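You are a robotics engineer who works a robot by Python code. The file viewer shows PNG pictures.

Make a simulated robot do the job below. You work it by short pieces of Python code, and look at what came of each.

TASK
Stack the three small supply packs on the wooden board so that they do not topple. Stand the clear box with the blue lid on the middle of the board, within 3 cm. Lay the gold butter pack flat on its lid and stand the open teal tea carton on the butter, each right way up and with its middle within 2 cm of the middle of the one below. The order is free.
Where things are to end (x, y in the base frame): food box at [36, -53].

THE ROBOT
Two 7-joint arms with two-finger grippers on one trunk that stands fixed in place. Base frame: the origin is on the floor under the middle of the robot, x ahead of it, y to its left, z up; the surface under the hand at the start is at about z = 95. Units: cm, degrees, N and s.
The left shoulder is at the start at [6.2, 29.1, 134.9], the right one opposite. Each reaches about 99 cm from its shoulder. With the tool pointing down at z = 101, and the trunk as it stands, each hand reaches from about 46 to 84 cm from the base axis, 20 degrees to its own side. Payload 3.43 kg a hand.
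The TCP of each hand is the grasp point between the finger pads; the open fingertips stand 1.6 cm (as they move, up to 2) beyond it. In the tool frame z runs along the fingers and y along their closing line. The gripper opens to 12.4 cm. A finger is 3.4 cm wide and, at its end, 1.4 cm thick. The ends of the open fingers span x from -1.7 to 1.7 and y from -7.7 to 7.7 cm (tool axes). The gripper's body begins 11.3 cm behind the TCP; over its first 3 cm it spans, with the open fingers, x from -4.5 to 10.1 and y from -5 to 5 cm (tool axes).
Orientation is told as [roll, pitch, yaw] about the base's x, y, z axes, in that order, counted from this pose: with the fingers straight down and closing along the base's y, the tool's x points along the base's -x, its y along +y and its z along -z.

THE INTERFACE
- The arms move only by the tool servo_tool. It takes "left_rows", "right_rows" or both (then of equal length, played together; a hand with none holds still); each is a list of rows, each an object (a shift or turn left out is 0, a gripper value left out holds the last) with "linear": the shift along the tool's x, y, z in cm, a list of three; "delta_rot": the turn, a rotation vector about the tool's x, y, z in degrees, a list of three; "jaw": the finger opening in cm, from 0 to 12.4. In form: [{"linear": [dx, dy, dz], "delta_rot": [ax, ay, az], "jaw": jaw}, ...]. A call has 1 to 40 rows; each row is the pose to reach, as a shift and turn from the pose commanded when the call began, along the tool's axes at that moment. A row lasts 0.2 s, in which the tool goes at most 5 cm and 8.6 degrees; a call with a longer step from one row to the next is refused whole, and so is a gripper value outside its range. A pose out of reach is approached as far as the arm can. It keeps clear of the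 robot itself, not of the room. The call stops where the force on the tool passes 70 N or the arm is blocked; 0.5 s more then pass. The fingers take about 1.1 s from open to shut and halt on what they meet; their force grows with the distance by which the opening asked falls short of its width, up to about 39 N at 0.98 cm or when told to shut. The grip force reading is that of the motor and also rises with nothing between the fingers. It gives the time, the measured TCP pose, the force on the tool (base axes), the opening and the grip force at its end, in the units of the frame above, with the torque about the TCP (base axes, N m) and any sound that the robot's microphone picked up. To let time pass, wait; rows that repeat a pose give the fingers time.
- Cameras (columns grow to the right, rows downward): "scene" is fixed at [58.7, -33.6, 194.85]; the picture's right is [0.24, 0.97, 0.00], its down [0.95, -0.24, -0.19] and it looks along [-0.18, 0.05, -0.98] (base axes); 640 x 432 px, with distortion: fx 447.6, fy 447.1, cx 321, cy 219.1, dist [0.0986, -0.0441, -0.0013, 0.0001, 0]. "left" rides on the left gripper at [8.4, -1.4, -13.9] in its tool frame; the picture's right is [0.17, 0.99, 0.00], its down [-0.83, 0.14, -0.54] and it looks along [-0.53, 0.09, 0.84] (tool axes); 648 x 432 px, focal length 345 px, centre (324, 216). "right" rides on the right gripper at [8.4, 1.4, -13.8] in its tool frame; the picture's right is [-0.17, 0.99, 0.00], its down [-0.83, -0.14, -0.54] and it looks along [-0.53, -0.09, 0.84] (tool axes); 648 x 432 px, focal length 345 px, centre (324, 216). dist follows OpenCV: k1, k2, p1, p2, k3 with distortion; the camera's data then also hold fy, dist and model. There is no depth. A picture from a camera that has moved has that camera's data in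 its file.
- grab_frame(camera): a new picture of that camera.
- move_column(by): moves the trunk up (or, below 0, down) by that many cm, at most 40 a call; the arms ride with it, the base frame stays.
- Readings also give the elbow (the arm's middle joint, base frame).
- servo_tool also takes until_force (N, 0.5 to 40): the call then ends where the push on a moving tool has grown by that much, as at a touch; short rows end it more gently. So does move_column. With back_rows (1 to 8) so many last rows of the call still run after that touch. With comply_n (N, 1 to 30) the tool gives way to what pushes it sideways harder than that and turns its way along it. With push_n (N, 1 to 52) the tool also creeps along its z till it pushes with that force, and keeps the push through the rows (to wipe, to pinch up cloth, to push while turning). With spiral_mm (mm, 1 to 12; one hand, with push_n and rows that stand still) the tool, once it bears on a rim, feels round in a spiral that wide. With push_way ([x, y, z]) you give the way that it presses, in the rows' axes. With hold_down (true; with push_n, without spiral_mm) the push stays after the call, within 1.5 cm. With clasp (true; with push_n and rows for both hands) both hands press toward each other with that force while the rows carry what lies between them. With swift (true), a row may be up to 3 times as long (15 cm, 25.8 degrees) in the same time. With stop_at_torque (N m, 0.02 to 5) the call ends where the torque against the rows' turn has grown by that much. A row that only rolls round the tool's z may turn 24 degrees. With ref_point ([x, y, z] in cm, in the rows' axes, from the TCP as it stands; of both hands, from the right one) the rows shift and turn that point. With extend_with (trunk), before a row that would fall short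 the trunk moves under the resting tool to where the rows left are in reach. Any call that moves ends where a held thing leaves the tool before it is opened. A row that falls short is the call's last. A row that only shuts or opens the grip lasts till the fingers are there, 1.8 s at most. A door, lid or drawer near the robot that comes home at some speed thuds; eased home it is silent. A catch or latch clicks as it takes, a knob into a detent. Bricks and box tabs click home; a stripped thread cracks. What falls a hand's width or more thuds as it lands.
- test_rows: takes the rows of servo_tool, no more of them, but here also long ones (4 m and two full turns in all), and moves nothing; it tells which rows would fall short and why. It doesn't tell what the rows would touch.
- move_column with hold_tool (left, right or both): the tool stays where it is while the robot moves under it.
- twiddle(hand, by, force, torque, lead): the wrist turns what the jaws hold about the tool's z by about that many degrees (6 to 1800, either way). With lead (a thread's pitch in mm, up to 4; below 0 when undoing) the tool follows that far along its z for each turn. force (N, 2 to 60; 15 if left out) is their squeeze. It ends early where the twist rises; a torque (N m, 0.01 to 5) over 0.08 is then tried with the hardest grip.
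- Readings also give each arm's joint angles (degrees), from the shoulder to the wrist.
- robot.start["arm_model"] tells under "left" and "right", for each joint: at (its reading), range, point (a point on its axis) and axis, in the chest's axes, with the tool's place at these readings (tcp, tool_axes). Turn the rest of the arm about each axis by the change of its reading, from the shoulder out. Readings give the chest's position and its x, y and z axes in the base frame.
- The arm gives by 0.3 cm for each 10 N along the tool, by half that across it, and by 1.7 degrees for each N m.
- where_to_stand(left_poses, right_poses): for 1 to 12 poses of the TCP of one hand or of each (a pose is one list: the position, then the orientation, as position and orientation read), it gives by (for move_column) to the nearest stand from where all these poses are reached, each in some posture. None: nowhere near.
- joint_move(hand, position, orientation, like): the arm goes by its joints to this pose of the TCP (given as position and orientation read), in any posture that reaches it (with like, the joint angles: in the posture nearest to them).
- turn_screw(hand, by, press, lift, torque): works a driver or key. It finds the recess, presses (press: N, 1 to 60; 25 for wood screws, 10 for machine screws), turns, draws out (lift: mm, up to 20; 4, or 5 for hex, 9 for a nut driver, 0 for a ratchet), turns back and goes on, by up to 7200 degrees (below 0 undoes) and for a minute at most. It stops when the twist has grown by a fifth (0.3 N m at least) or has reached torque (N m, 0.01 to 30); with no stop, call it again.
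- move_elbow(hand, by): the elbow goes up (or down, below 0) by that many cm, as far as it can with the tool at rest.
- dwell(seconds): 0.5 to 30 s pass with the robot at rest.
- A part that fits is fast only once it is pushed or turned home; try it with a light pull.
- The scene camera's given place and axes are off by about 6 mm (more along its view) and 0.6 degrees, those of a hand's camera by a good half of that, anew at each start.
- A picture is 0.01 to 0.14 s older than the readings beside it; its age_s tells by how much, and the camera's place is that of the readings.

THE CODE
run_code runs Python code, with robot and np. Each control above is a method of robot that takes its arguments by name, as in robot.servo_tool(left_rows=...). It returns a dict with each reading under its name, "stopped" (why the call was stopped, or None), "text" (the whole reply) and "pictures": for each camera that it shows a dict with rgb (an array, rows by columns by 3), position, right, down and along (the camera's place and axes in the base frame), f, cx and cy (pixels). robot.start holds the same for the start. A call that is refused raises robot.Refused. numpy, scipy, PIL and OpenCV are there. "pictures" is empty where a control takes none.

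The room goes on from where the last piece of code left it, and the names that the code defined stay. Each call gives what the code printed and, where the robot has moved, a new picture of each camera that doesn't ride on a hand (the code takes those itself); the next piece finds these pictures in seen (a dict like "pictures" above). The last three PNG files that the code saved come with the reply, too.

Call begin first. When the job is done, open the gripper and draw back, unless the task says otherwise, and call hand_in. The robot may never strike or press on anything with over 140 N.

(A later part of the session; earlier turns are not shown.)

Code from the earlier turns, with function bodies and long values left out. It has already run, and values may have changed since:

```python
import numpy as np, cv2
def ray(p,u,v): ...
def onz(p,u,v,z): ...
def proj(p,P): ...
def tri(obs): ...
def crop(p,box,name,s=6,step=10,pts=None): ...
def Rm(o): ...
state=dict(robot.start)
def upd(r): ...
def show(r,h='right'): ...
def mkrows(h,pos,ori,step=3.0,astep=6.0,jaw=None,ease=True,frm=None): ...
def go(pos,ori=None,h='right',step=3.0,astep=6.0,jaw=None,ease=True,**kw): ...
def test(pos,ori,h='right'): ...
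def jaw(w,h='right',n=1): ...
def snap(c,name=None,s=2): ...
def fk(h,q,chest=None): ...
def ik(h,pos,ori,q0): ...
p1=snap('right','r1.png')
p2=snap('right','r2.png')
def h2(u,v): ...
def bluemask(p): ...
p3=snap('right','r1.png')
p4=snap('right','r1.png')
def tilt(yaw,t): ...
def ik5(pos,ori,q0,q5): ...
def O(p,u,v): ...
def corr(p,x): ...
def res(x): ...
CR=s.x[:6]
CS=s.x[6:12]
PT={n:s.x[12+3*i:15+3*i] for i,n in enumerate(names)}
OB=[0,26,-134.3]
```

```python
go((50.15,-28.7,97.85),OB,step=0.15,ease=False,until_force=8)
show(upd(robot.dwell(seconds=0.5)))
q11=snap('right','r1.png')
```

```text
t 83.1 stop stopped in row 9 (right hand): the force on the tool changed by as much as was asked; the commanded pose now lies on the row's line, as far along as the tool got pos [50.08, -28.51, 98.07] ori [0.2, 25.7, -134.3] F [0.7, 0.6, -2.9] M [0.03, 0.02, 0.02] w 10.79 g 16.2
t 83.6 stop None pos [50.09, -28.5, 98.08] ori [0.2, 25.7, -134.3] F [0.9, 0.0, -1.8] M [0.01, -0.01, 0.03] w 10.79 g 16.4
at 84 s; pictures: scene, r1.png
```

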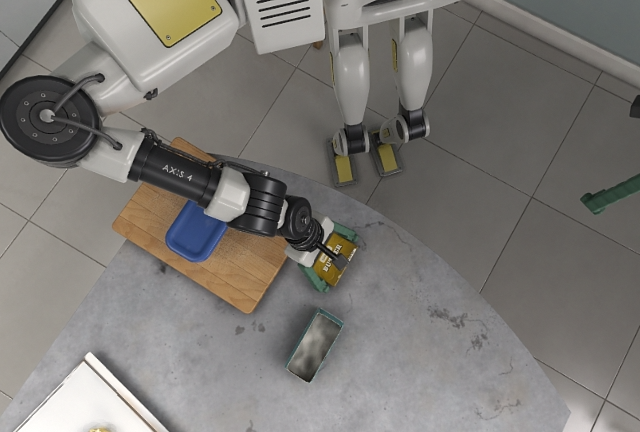

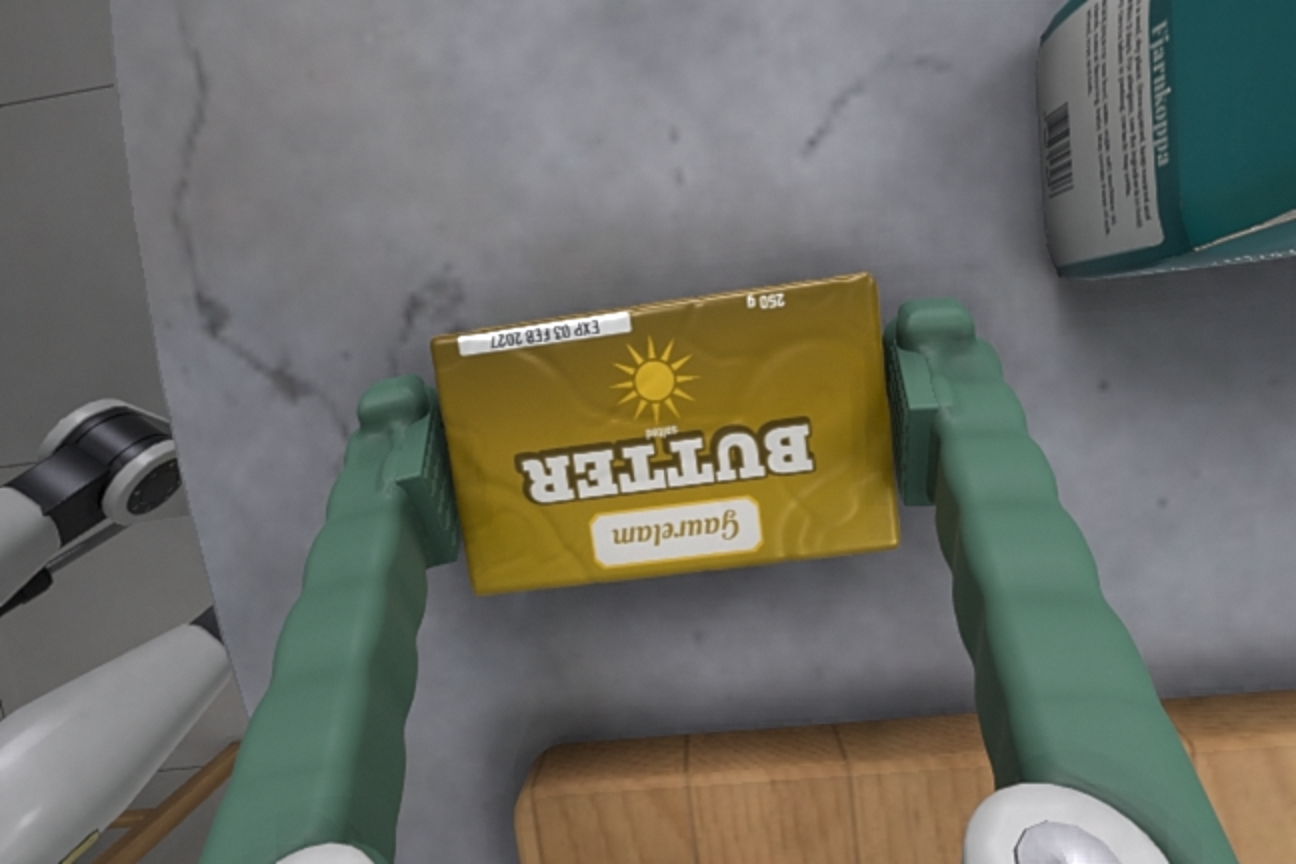

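```python
r=upd(robot.servo_tool(right_rows=[{'jaw':w} for w in [10.7,11.2,11.8,12.4,12.4]]));show(r)
go((50.1,-28.5,112),OB,step=2.5)
go((50.1,-28.5,111),[0,0,135.5],astep=7,jaw=9.5)
q12=snap('right','r1.png')
def goldmask(p):
    hsv=cv2.cvtColor(p['rgb'],cv2.COLOR_RGB2HSV)
    m=((hsv[...,0]>19)&(hsv[...,0]<32)&(hsv[...,1]>120)&(hsv[...,2]>40)).astype(np.uint8)
    m=cv2.morphologyEx(m,cv2.MORPH_CLOSE,np.ones((5,5),np.uint8))
    cs,_=cv2.findContours(m,cv2.RETR_EXTERNAL,cv2.CHAIN_APPROX_NONE)
    return max(cs,key=cv2.contourArea)[:,0]
def rect(p,c,z):
    pc=corr(p,CS if 'dist' in p else CR)
    P=np.array([onz(pc,u,v,z)[:2] for u,v in c],np.float32)
    r=cv2.minAreaRect(P);print(z,np.round(r[0],2),np.round(r[1],2),round(r[2],1));return np.array(r[0])
rect(q12,goldmask(q12),98.95)
```

```text
t 85.2 stop None pos [50.11, -28.52, 98.09] ori [0.2, 25.9, -134.2] F [0.1, -0.7, 0.7] M [-0.01, 0.01, 0.02] w 12.42 g 0.1
t 87.3 stop None pos [50.22, -28.75, 111.91] ori [0.2, 25.9, -134.2] F [-0.5, 0.4, 0.1] M [0.0, 0.0, -0.04] w 12.42 g 0.0
t 91.6 stop None pos [50.09, -28.38, 111.03] ori [0.1, -0.5, 135.5] F [1.3, 0.2, -0.7] M [-0.04, -0.01, 0.01] w 9.48 g 0.1
98.95 [ 50.12 -28.76] [ 6.   10.08] 45.7
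at 92 s; pictures: scene, r1.png
```

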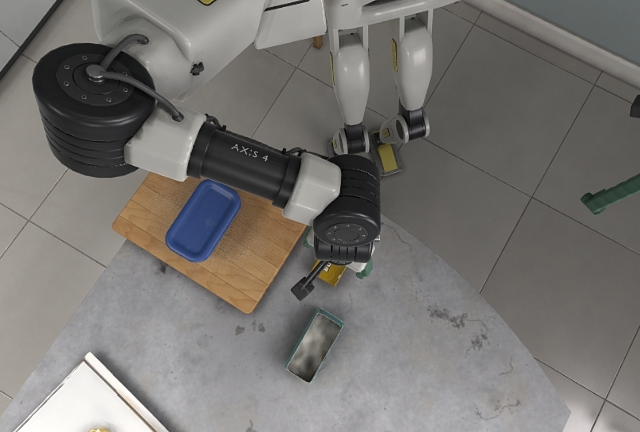

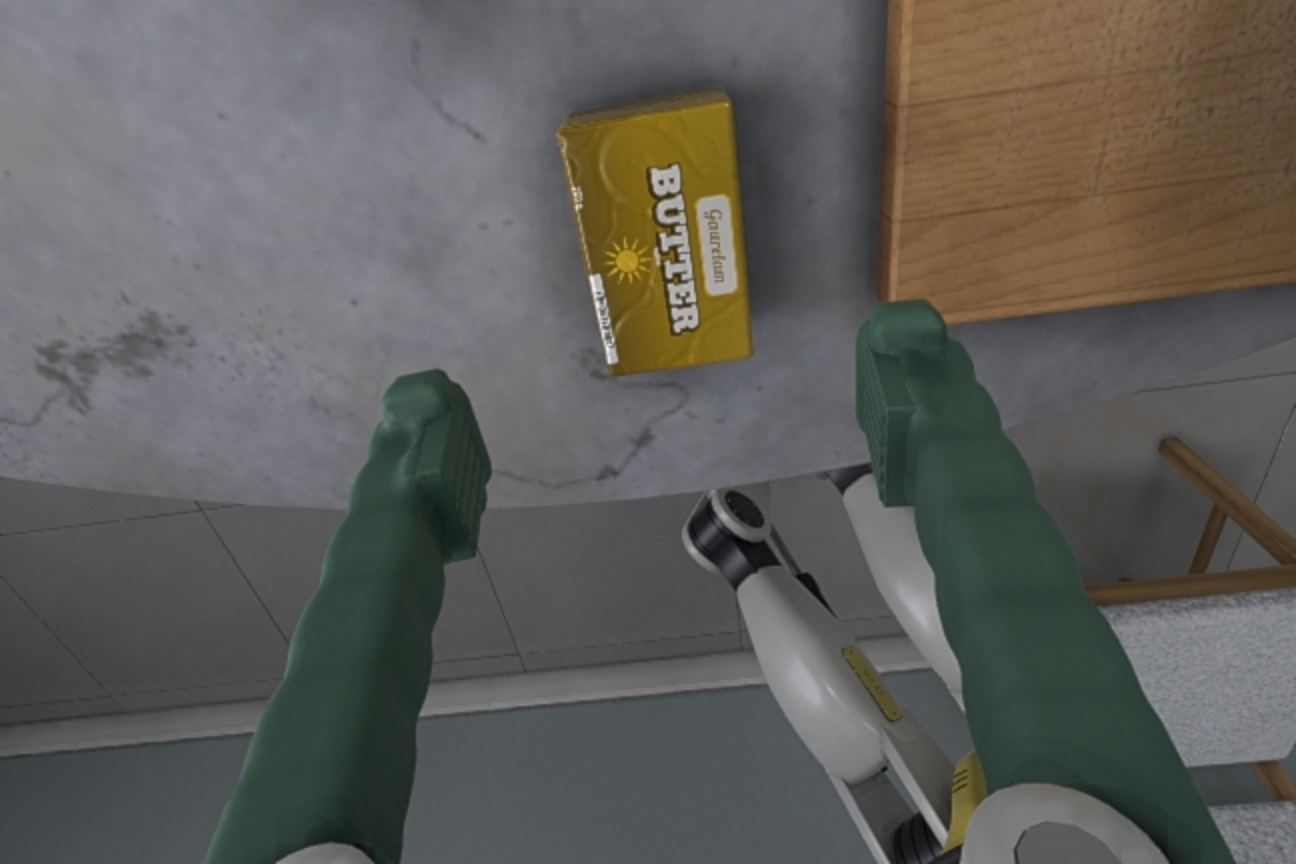

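```python
print('lid floor spot',tri([(corr(p,CR),*h2(*uv)) for p,uv in [(p1,(380,318)),(p2,(660,270)),(p3,(612,333)),(p4,(605,462))]]))
cb=[onz(corr(q12,CR),*h2(*uv),98.95) for uv in [(558,131),(731,101),(752,357),(610,377)]]
B2=np.mean(cb,0);print(np.round(cb,2),B2)
OV=[0,0,135.6]
go((B2[0],B2[1],102.5),OV,step=2)
q13=snap('right','r1.png')
c=rect(q13,goldmask(q13),98.95)
if np.linalg.norm(c-B2[:2])<0.7:
    r=go((B2[0],B2[1],98.45),OV,step=0.8,until_force=3)
    if not r['stopped']:
        r=upd(robot.servo_tool(right_rows=[{'jaw':w} for w in [8.5,7.6,7.0,6.6,6.3,6.0,5.8,5.8]]));show(r)
    q14=snap('right','r2.png')
```

```text
lid floor spot (array([ 52.4 , -25.01, 101.08]), [0.1, 0.19, 0.06, 0.07])
[[ 55.58 -29.89  98.95]
 [ 51.39 -34.17  98.95]
 [ 44.45 -27.33  98.95]
 [ 48.63 -23.05  98.95]] [ 50.01152811 -28.60924918  98.95      ]
t 93.5 stop None pos [50.0, -28.63, 102.58] ori [-0.1, -0.1, 135.6] F [-0.1, 0.2, -0.4] M [-0.04, 0.0, 0.01] w 9.48 g 0.2
98.95 [ 50.48 -28.75] [ 6.03 10.39] 45.5
t 95.7 stop None pos [50.05, -28.56, 98.38] ori [0.3, 0.1, 135.4] F [0.2, 0.7, 0.1] M [0.0, 0.06, -0.04] w 9.48 g 0.0
t 98.1 stop None pos [50.06, -28.54, 98.38] ori [0.3, 0.1, 135.4] F [0.4, -0.1, 0.7] M [0.1, -0.01, -0.02] w 6.19 g 14.7
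at 98 s; pictures: scene, r1.png, r2.png
```

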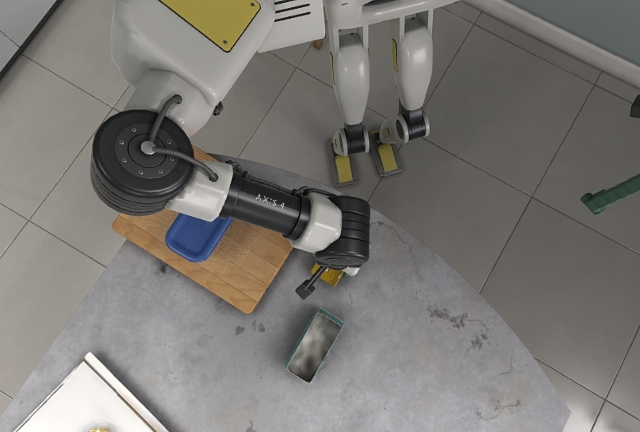

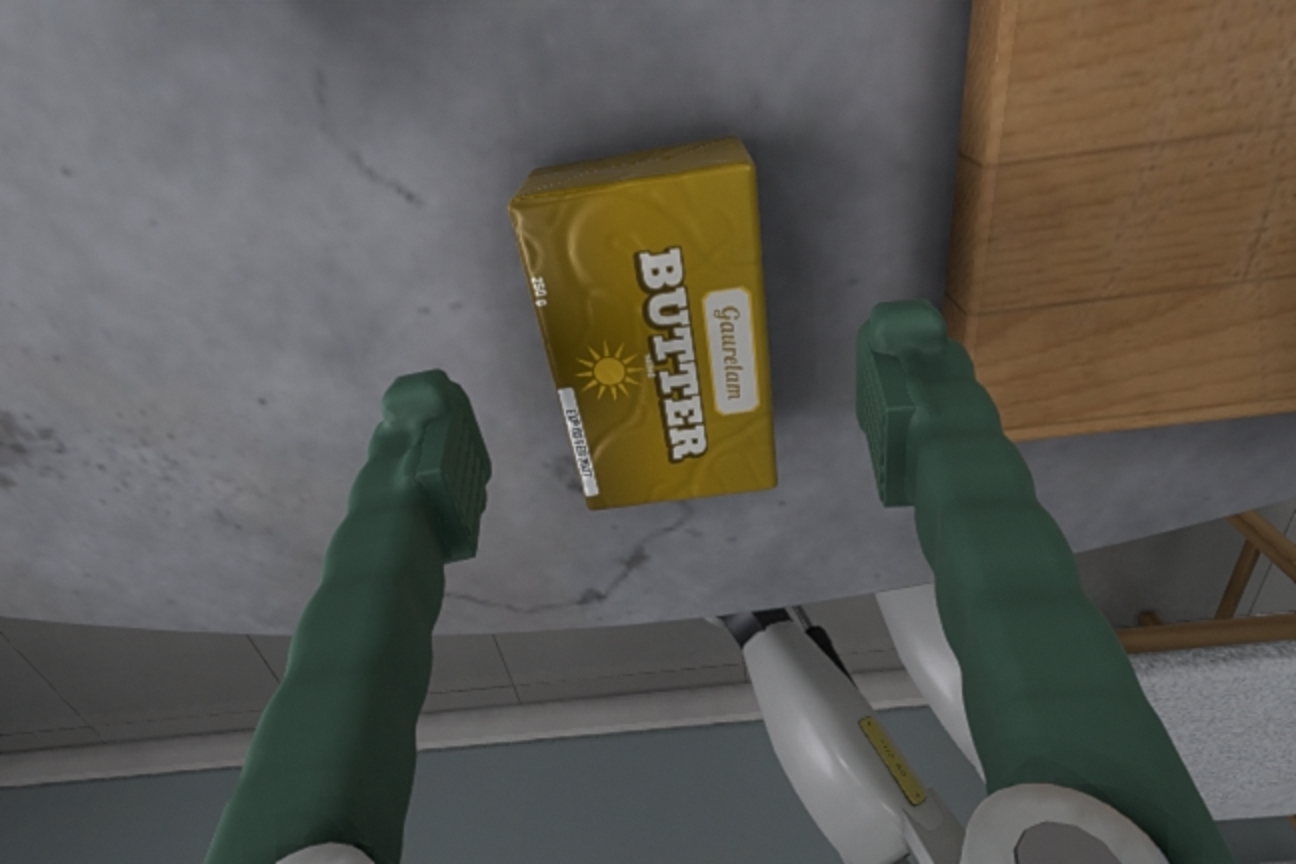

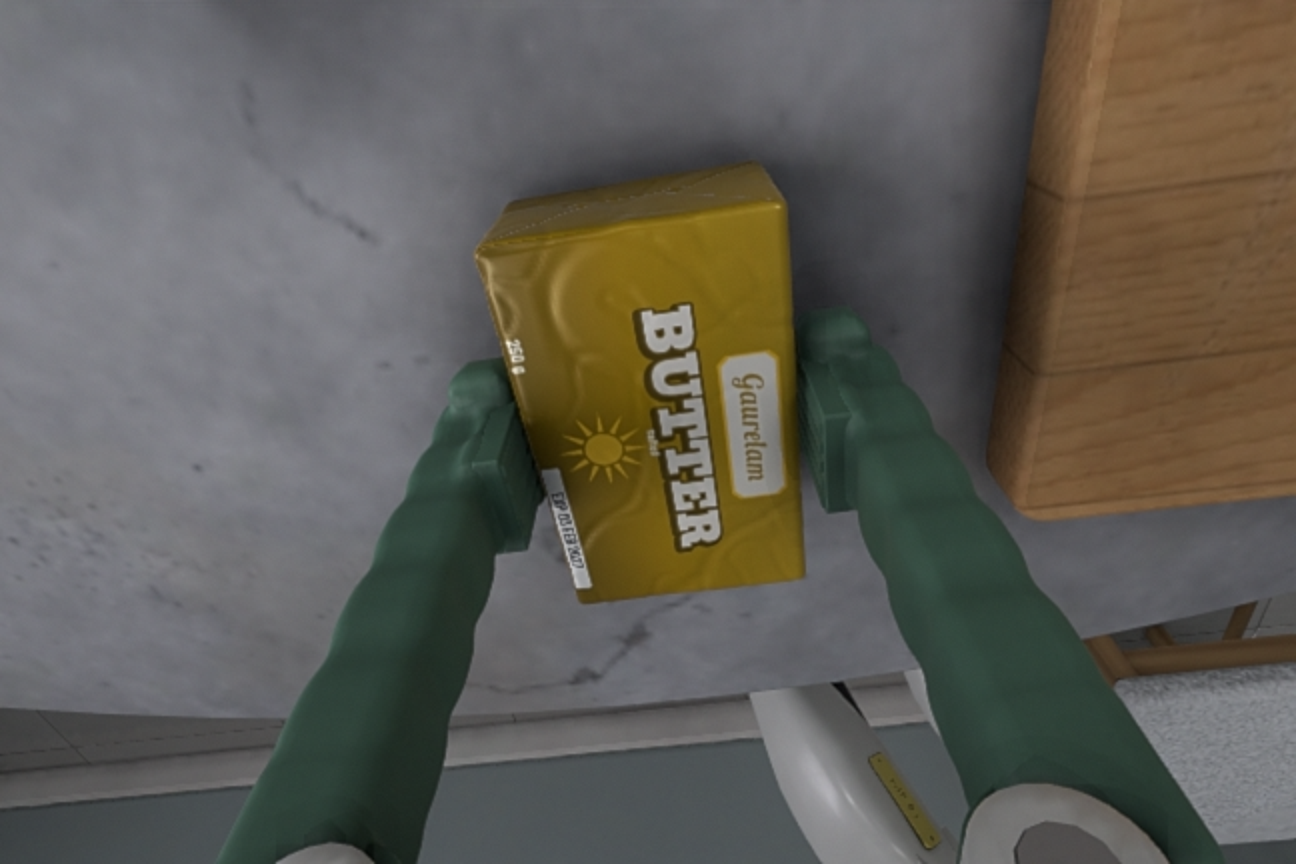

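```python
jaw(7.0,n=2)
go((50.06,-28.55,98.8),OV,step=0.5)
r=upd(robot.servo_tool(right_rows=[{'jaw':w} for w in [6.6,6.2,5.9,5.55,5.55]]));show(r)
ZG=state['right_position'][2]
qa=snap('right')
go((50.06,-28.55,102),OV,step=1.2)
go((49.5,-29.5,113),OV,step=2)
qb=snap('right','r1.png')
go((36.2,-52.8,113),[0,0,135.3],step=2.5)
qc=snap('right','r2.png')
for p in (qa,qb,qc): print(cv2.minAreaRect(goldmask(p)))
rect(qc,bluemask(qc),103.9)
```

```text
t 99.1 stop None pos [50.06, -28.54, 98.38] ori [0.3, 0.1, 135.4] F [0.4, 0.1, -0.3] M [0.01, 0.0, -0.01] w 7.05 g 0.1
t 100.3 stop None pos [50.13, -28.52, 98.76] ori [-0.6, 0.4, 136.2] F [0.5, 0.4, 1.5] M [-0.03, -0.02, 0.0] w 7.05 g 0.0
t 102.2 stop None pos [50.07, -28.63, 98.9] ori [-0.2, 0.2, 136.0] F [0.6, 0.0, -0.7] M [0.01, 0.06, 0.01] w 6.19 g 21.0
t 103.3 stop None pos [50.16, -28.47, 101.85] ori [0.0, -0.2, 135.5] F [-0.6, 0.3, -2.4] M [-0.04, -0.01, 0.01] w 6.19 g 21.6
t 105.5 stop None pos [49.24, -29.51, 113.1] ori [0.0, -0.2, 135.5] F [-0.1, -0.4, -2.2] M [-0.03, 0.0, 0.0] w 6.19 g 21.6
t 109.2 stop None pos [36.34, -52.83, 113.07] ori [0.1, 0.4, 135.6] F [0.6, 1.1, -2.0] M [-0.02, 0.01, 0.0] w 6.19 g 22.1
((324.8109436035156, 190.79879760742188), (204.07748413085938, 150.95989990234375), 83.6598129272461)
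((323.2787170410156, 191.06556701660156), (204.0675506591797, 150.289306640625), 84.80557250976562)
((326.85009765625, 192.94998168945312), (202.9396209716797, 150.75515747070312), 81.8698959350586)
103.9 [ 38.51 -56.95] [12.22  8.02] 13.4
at 109 s; pictures: scene, r1.png, r2.png
```

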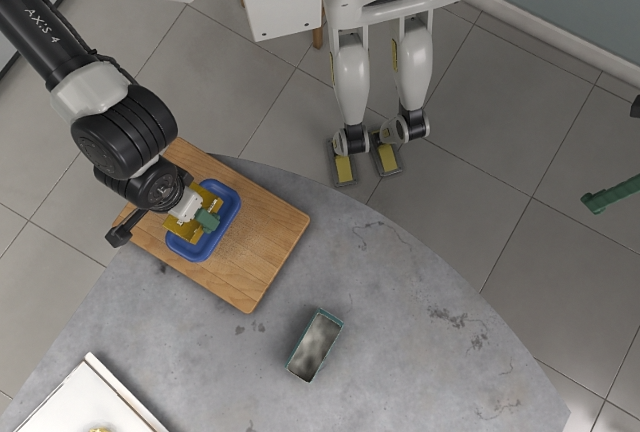

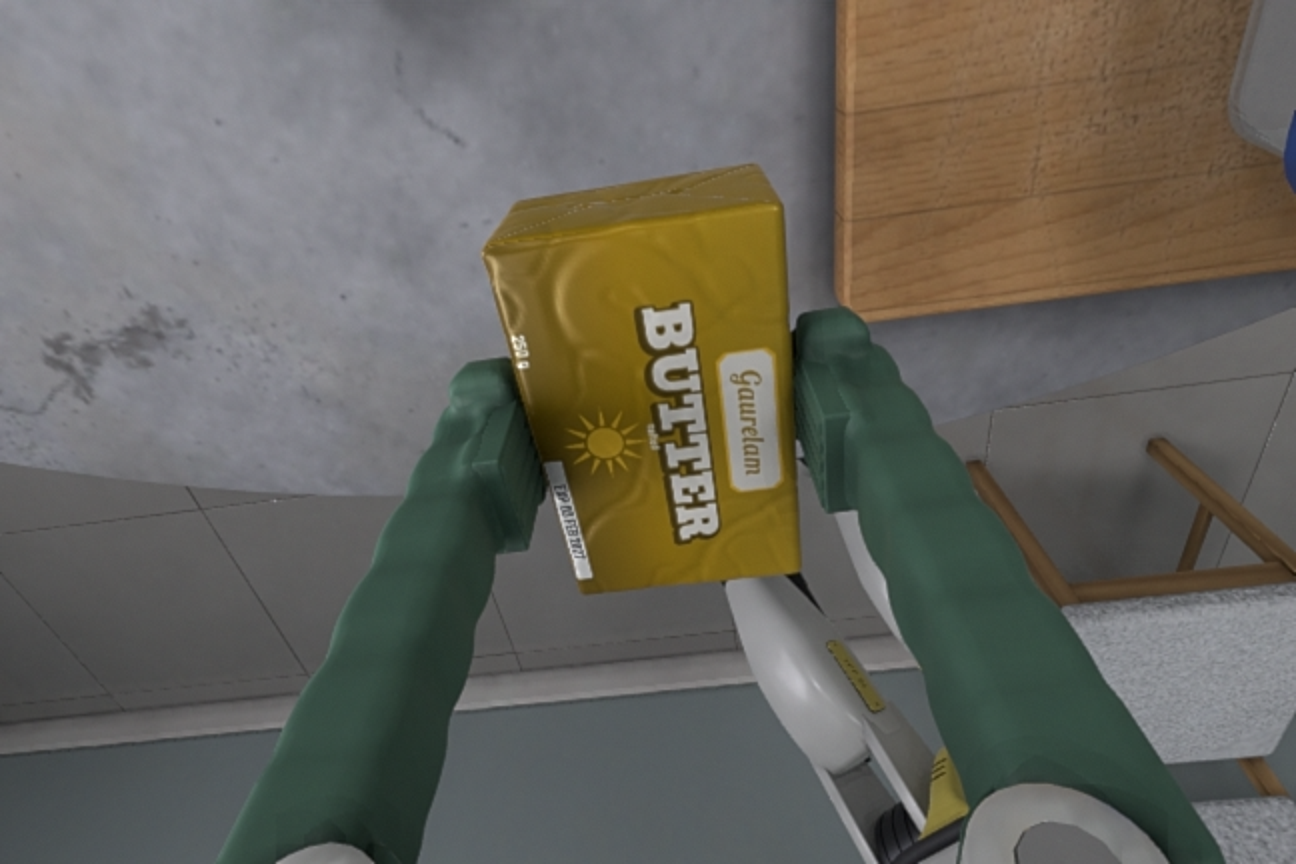

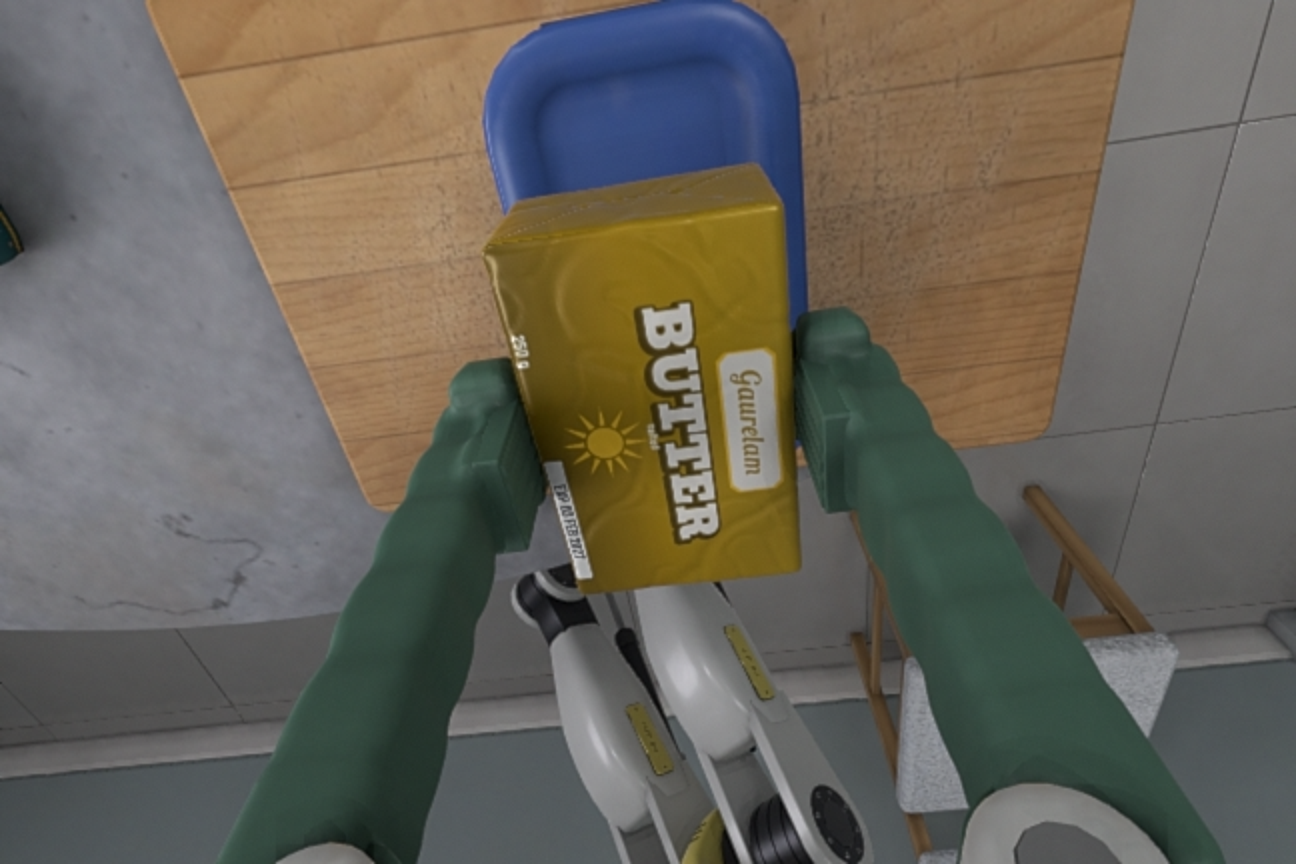

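```python
OP=[0,0,135.3]
go((36.2,-52.78,108.2),OP,step=1.2)
go((36.2,-52.78,107.8),OP,step=0.4)
qd=snap('right','r1.png')
pc=corr(qd,CR)
e1=np.array([np.cos(np.radians(45.3)),np.sin(np.radians(45.3))]);e2=np.array([e1[1],-e1[0]])
T=np.array(state['right_position'])
P=np.array([onz(pc,u,v,103.9)[:2] for u,v in bluemask(qd)])-T[:2]
print('lid lateral',(P@e1).min(),(P@e1).max(),'along max',(P@e2).max())
zt=T[2]+98.95-ZG
cb=np.array([onz(pc,*h2(*uv),zt)[:2] for uv in [(483,253),(783,204),(802,571),(582,594)]])-T[:2]
print('butter',(cb@e1).round(2),(cb@e2).round(2))
```

```text
t 110.9 stop None pos [36.28, -52.64, 108.02] ori [-0.1, 0.1, 135.3] F [-0.3, 0.1, -2.6] M [-0.01, -0.02, 0.03] w 6.19 g 21.2
t 111.6 stop None pos [36.32, -52.87, 107.81] ori [-0.1, 0.0, 135.3] F [0.3, 0.7, -2.5] M [0.0, -0.01, 0.01] w 6.19 g 22.0
lid lateral -4.931604109159951 4.66688822124661 along max 8.36594419439371
butter [ 2.85 -3.16 -3.12  2.89] [ 4.78  4.79 -4.97 -4.89]
at 112 s; pictures: scene, r1.png
```

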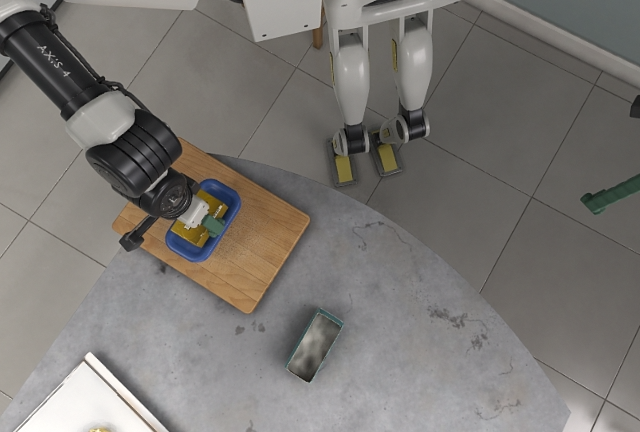

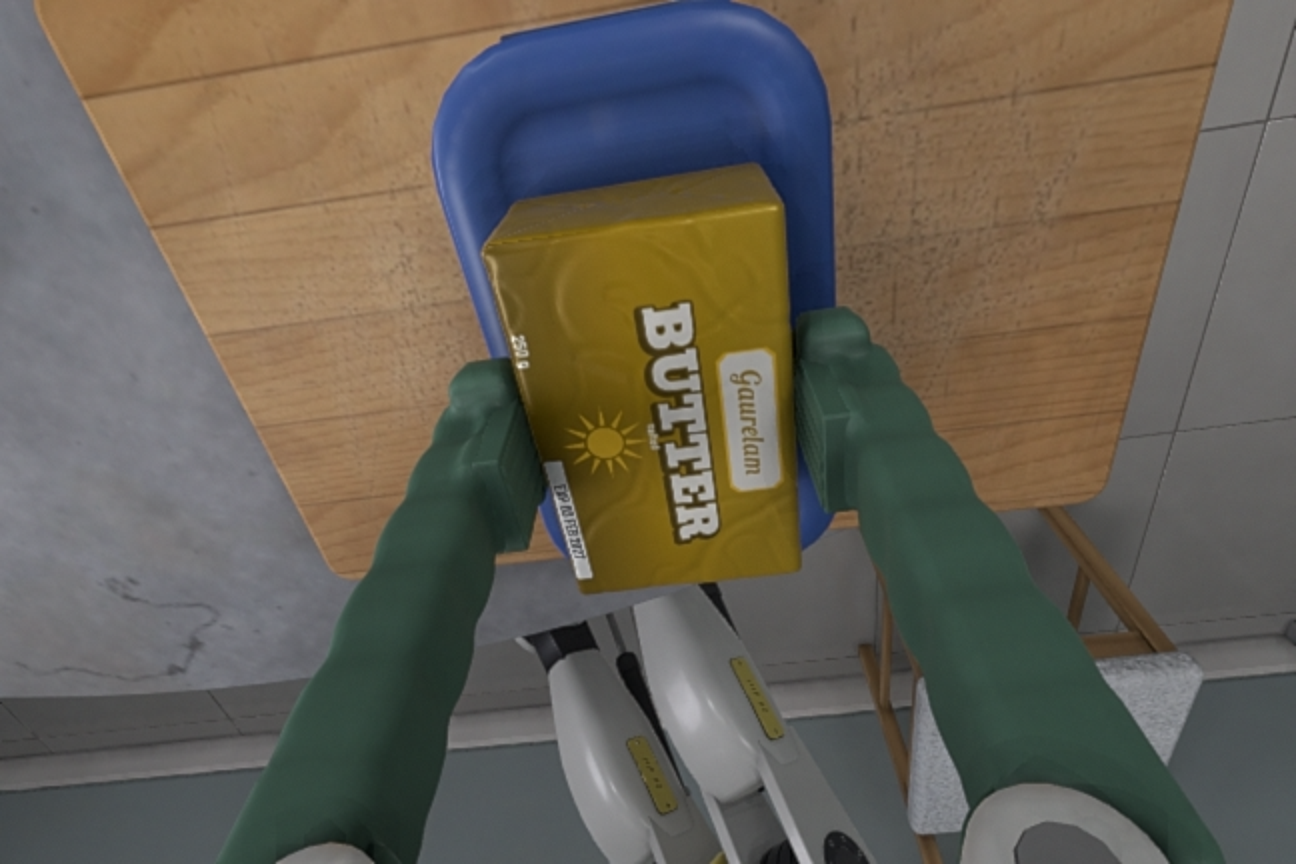

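```python
rows=[{'linear':[0,0,0.12*i]} for i in range(1,17)]
r=upd(robot.servo_tool(right_rows=rows,until_force=4));show(r)
show(upd(robot.dwell(seconds=0.8)))
qe=snap('right','r1.png')
```

```text
t 113.3 stop stopped in row 6 (right hand): the force on the tool changed by as much as was asked; the commanded pose now lies on the row's line, as far along as the tool got pos [36.17, -52.81, 107.46] ori [-0.1, 0.1, 135.3] F [-0.4, 0.0, -1.6] M [0.02, 0.02, -0.02] w 6.19 g 21.3
t 114.1 stop None pos [36.17, -52.82, 107.46] ori [-0.1, 0.1, 135.3] F [-0.7, -1.1, -2.4] M [0.0, -0.03, -0.05] w 6.19 g 22.1
at 114 s; pictures: scene, r1.png
```

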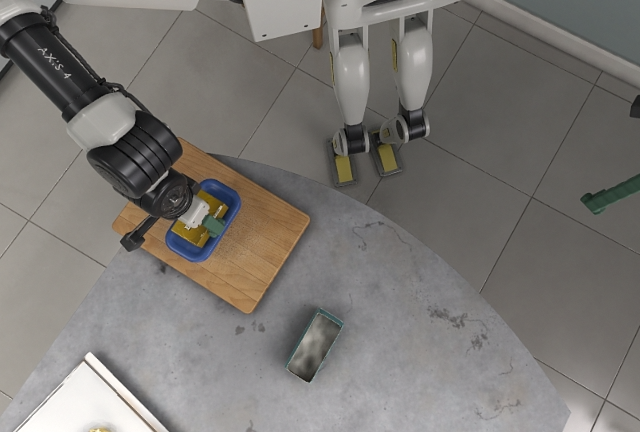

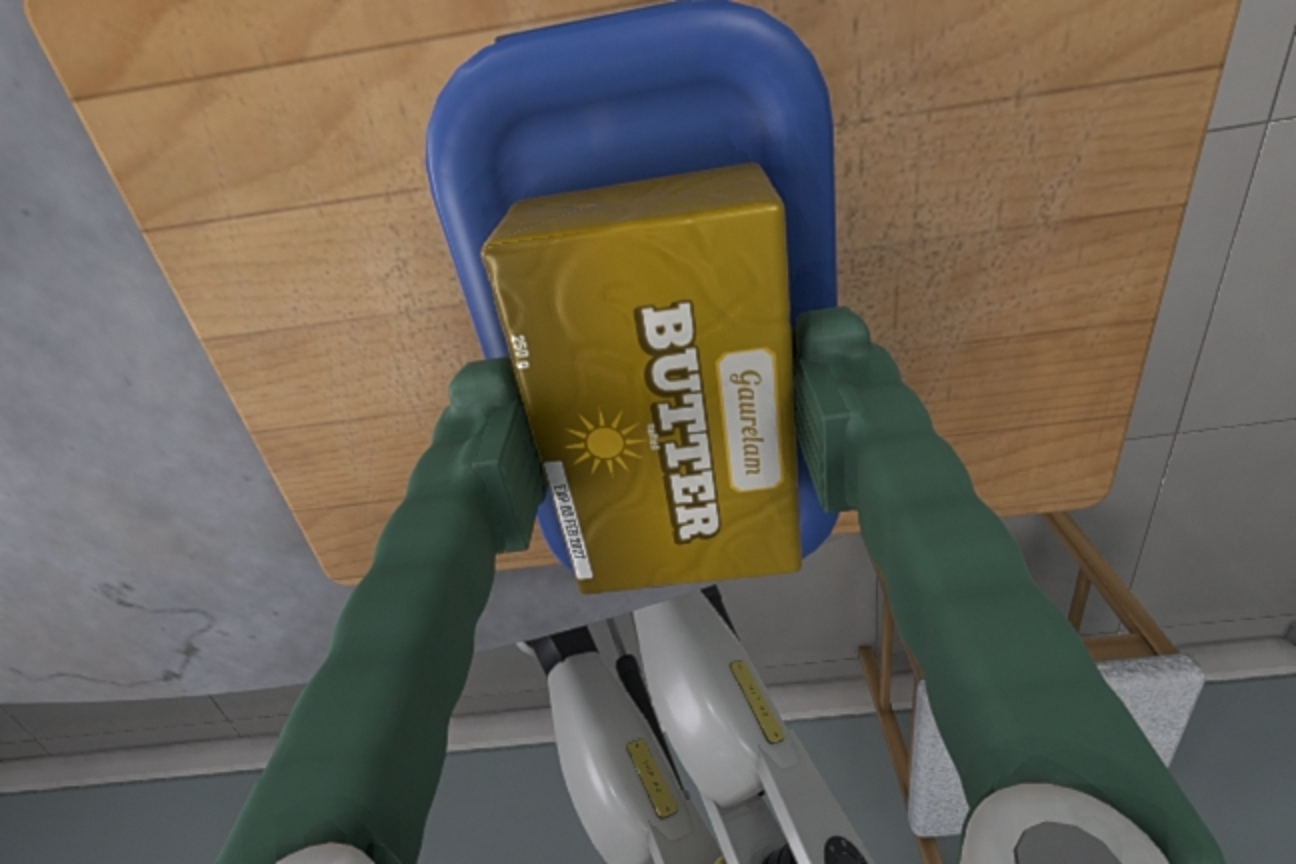

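```python
for i in range(9):
    r=upd(robot.servo_tool(right_rows=[{'linear':[0,0,0.1]}]*4));show(r)
    if r['right_contact_force'][2]>0.8: break
qe=snap('right','r1.png')
```

```text
t 114.9 stop None pos [36.18, -52.83, 107.45] ori [-0.2, 0.1, 135.3] F [0.0, -0.1, 0.2] M [0.05, -0.04, 0.03] w 6.19 g 21.4
t 115.8 stop None pos [36.18, -52.82, 107.45] ori [-0.2, 0.0, 135.3] F [-1.4, -0.2, 2.8] M [-0.03, -0.17, 0.0] w 6.19 g 21.8
at 116 s; pictures: scene, r1.png
```

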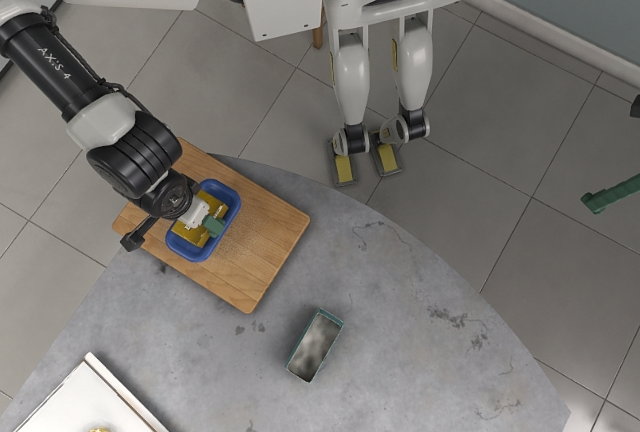

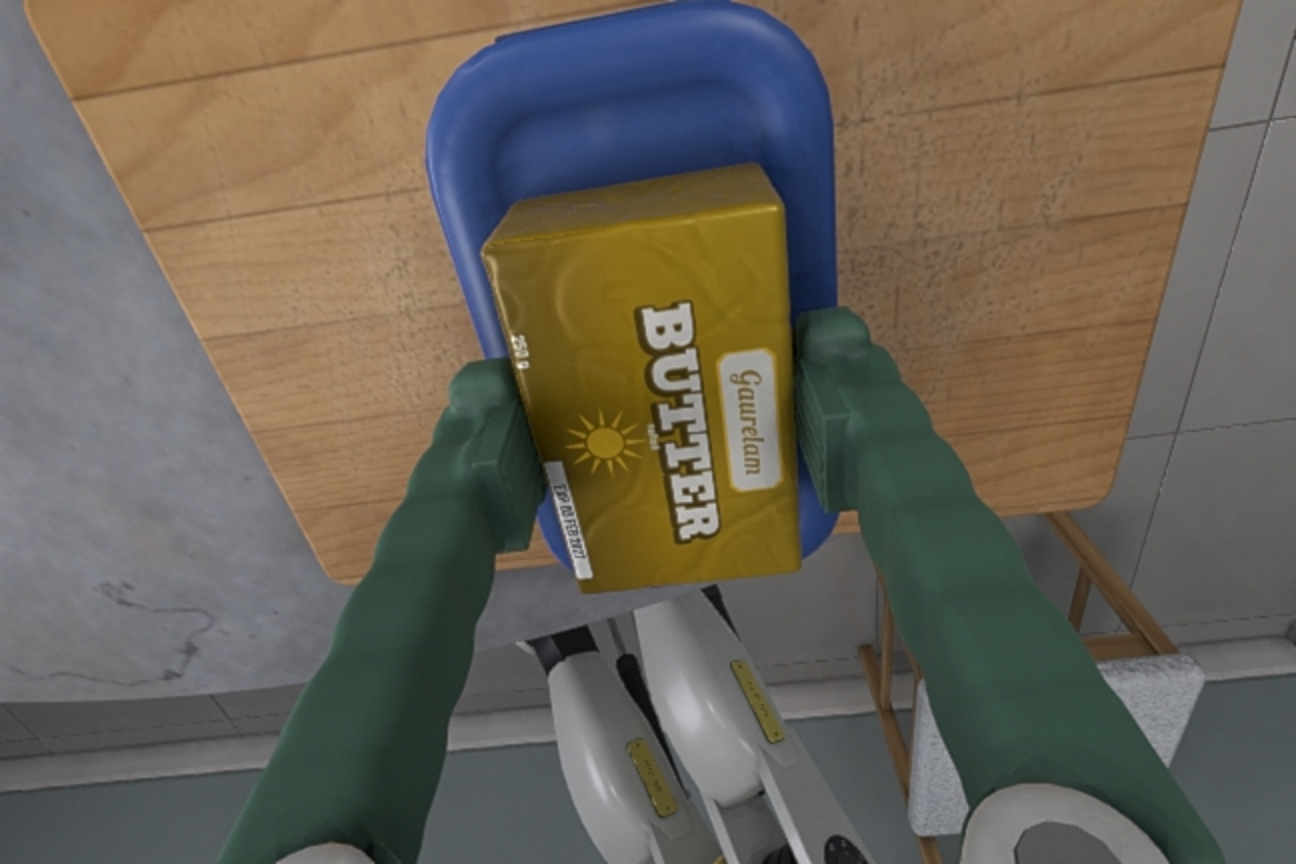

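```python
r=upd(robot.servo_tool(right_rows=[{'linear':[0,0,-0.08]}]*2));show(r)
r=upd(robot.servo_tool(right_rows=[{'jaw':w} for w in [5.9,6.3,6.8,7.5,8.5,9.5,9.5]]));show(r)
qf=snap('right','r1.png')
go((36.2,-52.8,116),OP,step=2)
qg=snap('right','r2.png')
go((50,-42,118),OP,step=3,jaw=11)
qh=snap('right','r3.png')
```

```text
t 116.5 stop None pos [36.13, -52.84, 107.46] ori [-0.1, 0.1, 135.2] F [0.2, 0.4, -0.4] M [-0.04, -0.13, 0.08] w 6.19 g 21.2
t 119.1 stop None pos [36.16, -52.97, 107.37] ori [-0.1, 0.0, 135.2] F [0.7, -1.2, -0.4] M [-0.01, -0.01, -0.04] w 9.49 g 0.3
t 120.9 stop None pos [36.17, -52.73, 115.97] ori [-0.1, 0.0, 135.2] F [-0.2, -0.1, 0.1] M [-0.04, -0.01, 0.01] w 9.49 g 0.1
t 123.3 stop None pos [50.11, -41.92, 117.96] ori [0.1, -0.1, 135.2] F [-0.2, -0.4, -0.4] M [0.02, -0.01, 0.04] w 10.94 g 0.0
at 123 s; pictures: scene, r1.png, r2.png, r3.png
```

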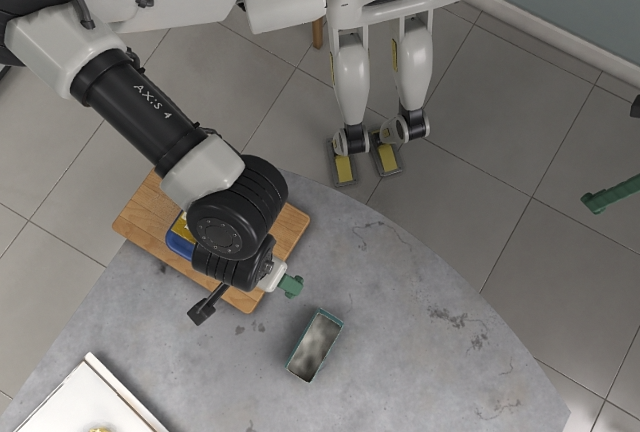

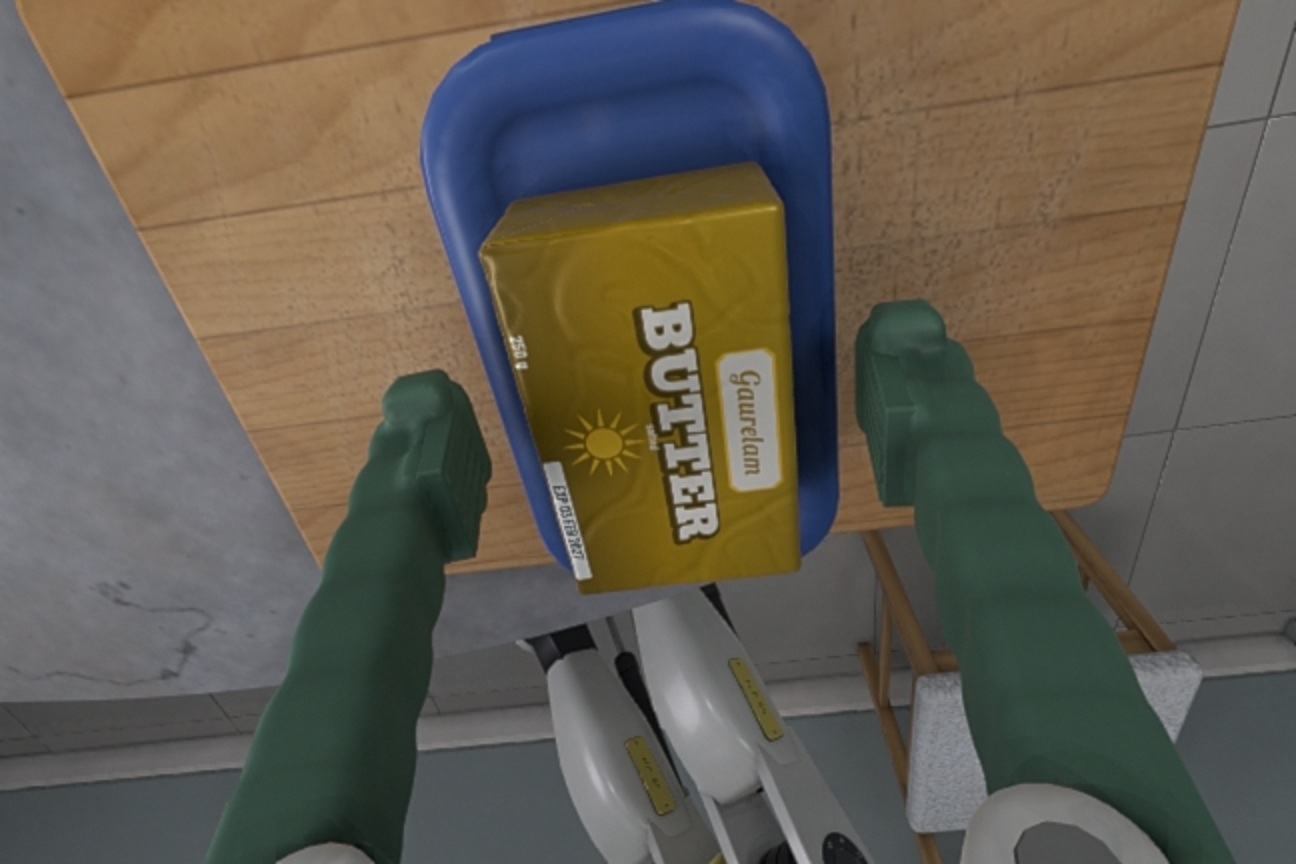

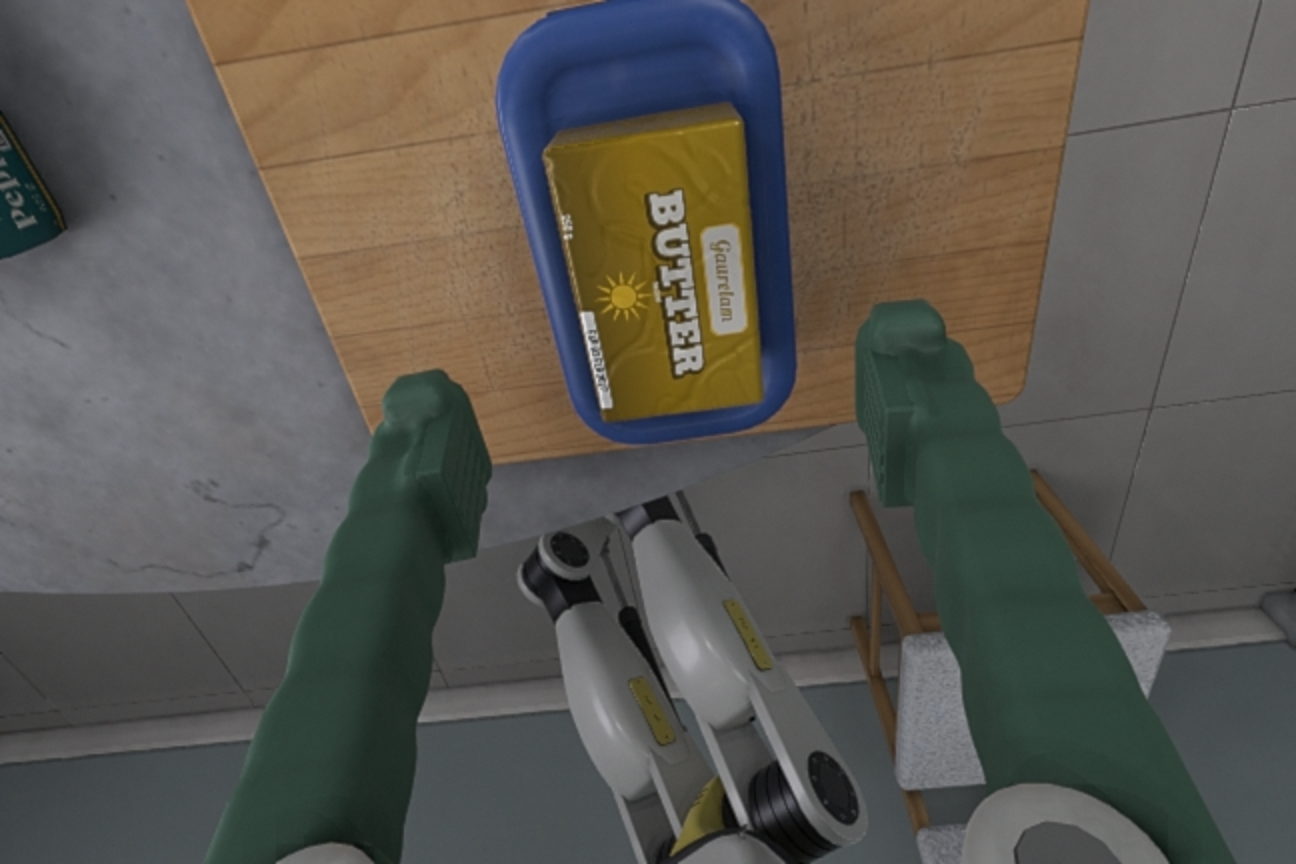

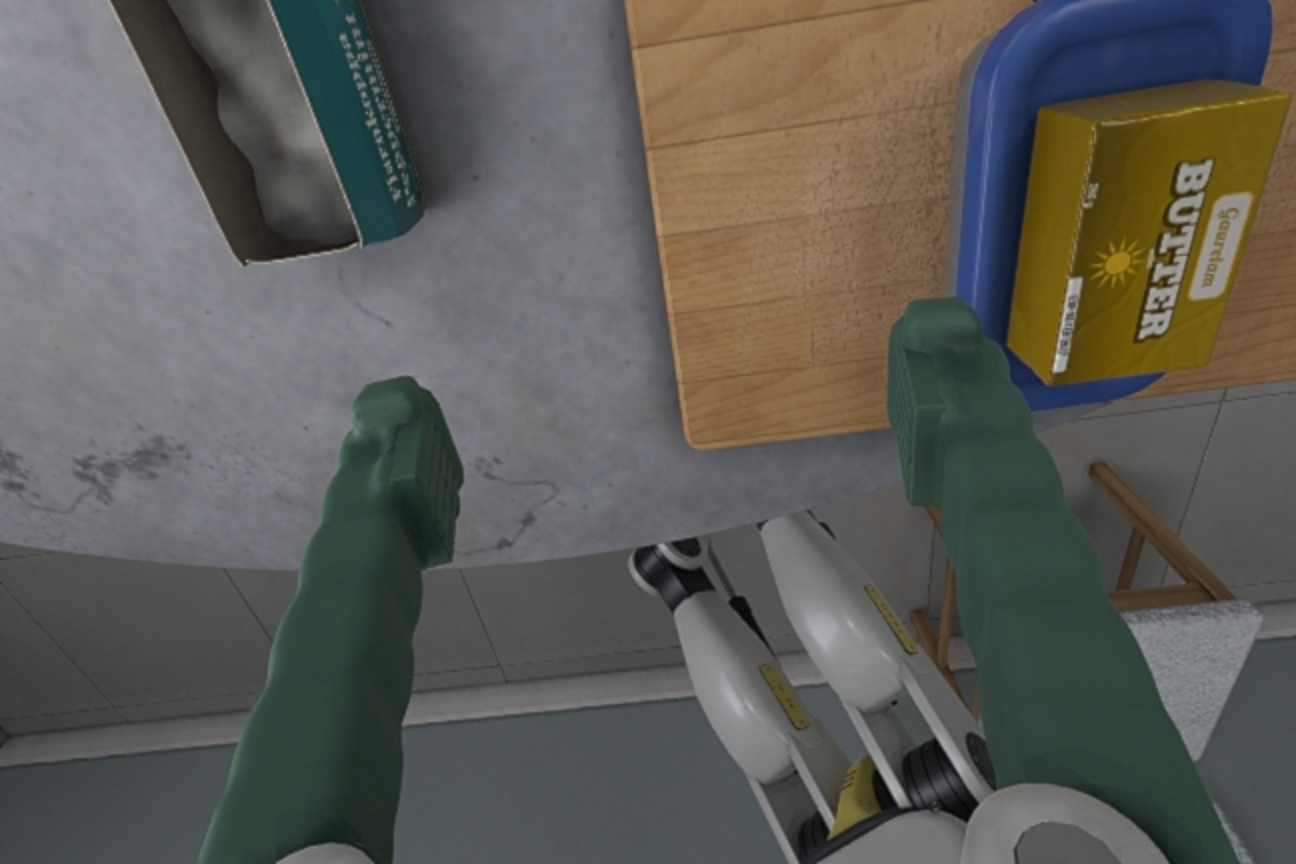

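```python
for k,(a,b) in enumerate([((543,152),(1098,124)),((742,119),(1290,95)),((763,401),(1211,365)),((603,422),(1050,384))]):
    print(tri([(corr(qg,CR),*h2(*a)),(corr(qh,CR),*h2(*b))]))
OT=[0,0,134.5]
test((66.2,-36.85,112),OT);test((66.2,-36.85,99.5),OT)
go((66.2,-36.85,112),OT,step=2.5,jaw=10)
t1=snap('right','r1.png')
print([(proj(corr(t1,CR),PT[k])*2+.5).round(0) for k in ['T1','T2','T3','T4']],state['right_joint angles'])
```

```text
(array([ 41.82, -54.28, 107.66]), [0.05, 0.05])
(array([ 37.55, -58.45, 107.44]), [0.02, 0.02])
(array([ 30.86, -51.71, 107.76]), [0.02, 0.02])
(array([ 35.05, -47.49, 107.65]), [0.06, 0.06])
right hand would fall short: row 8, 9 (row 8: joint 2, 5 at its end (1 is at the shoulder); short by 1.0 cm and 1.0 degrees; another posture of the arm reaches the last pose; with extend_with the robot looks for a place from which the rows are in reach)
every row is in reach
t 125.9 stop None pos [64.47, -37.52, 112.48] ori [-0.1, 0.2, 134.6] F [-0.1, -0.5, -0.4] M [-0.01, 0.01, 0.02] w 9.97 g 0.0
[array([711., 416.]), array([576., 432.]), array([492.,  95.]), array([656.,  61.])] [-40.7, 146.9, 62.2, 73.4, -82.9, 23.4, -7.9]
at 126 s; pictures: scene, r1.png
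```

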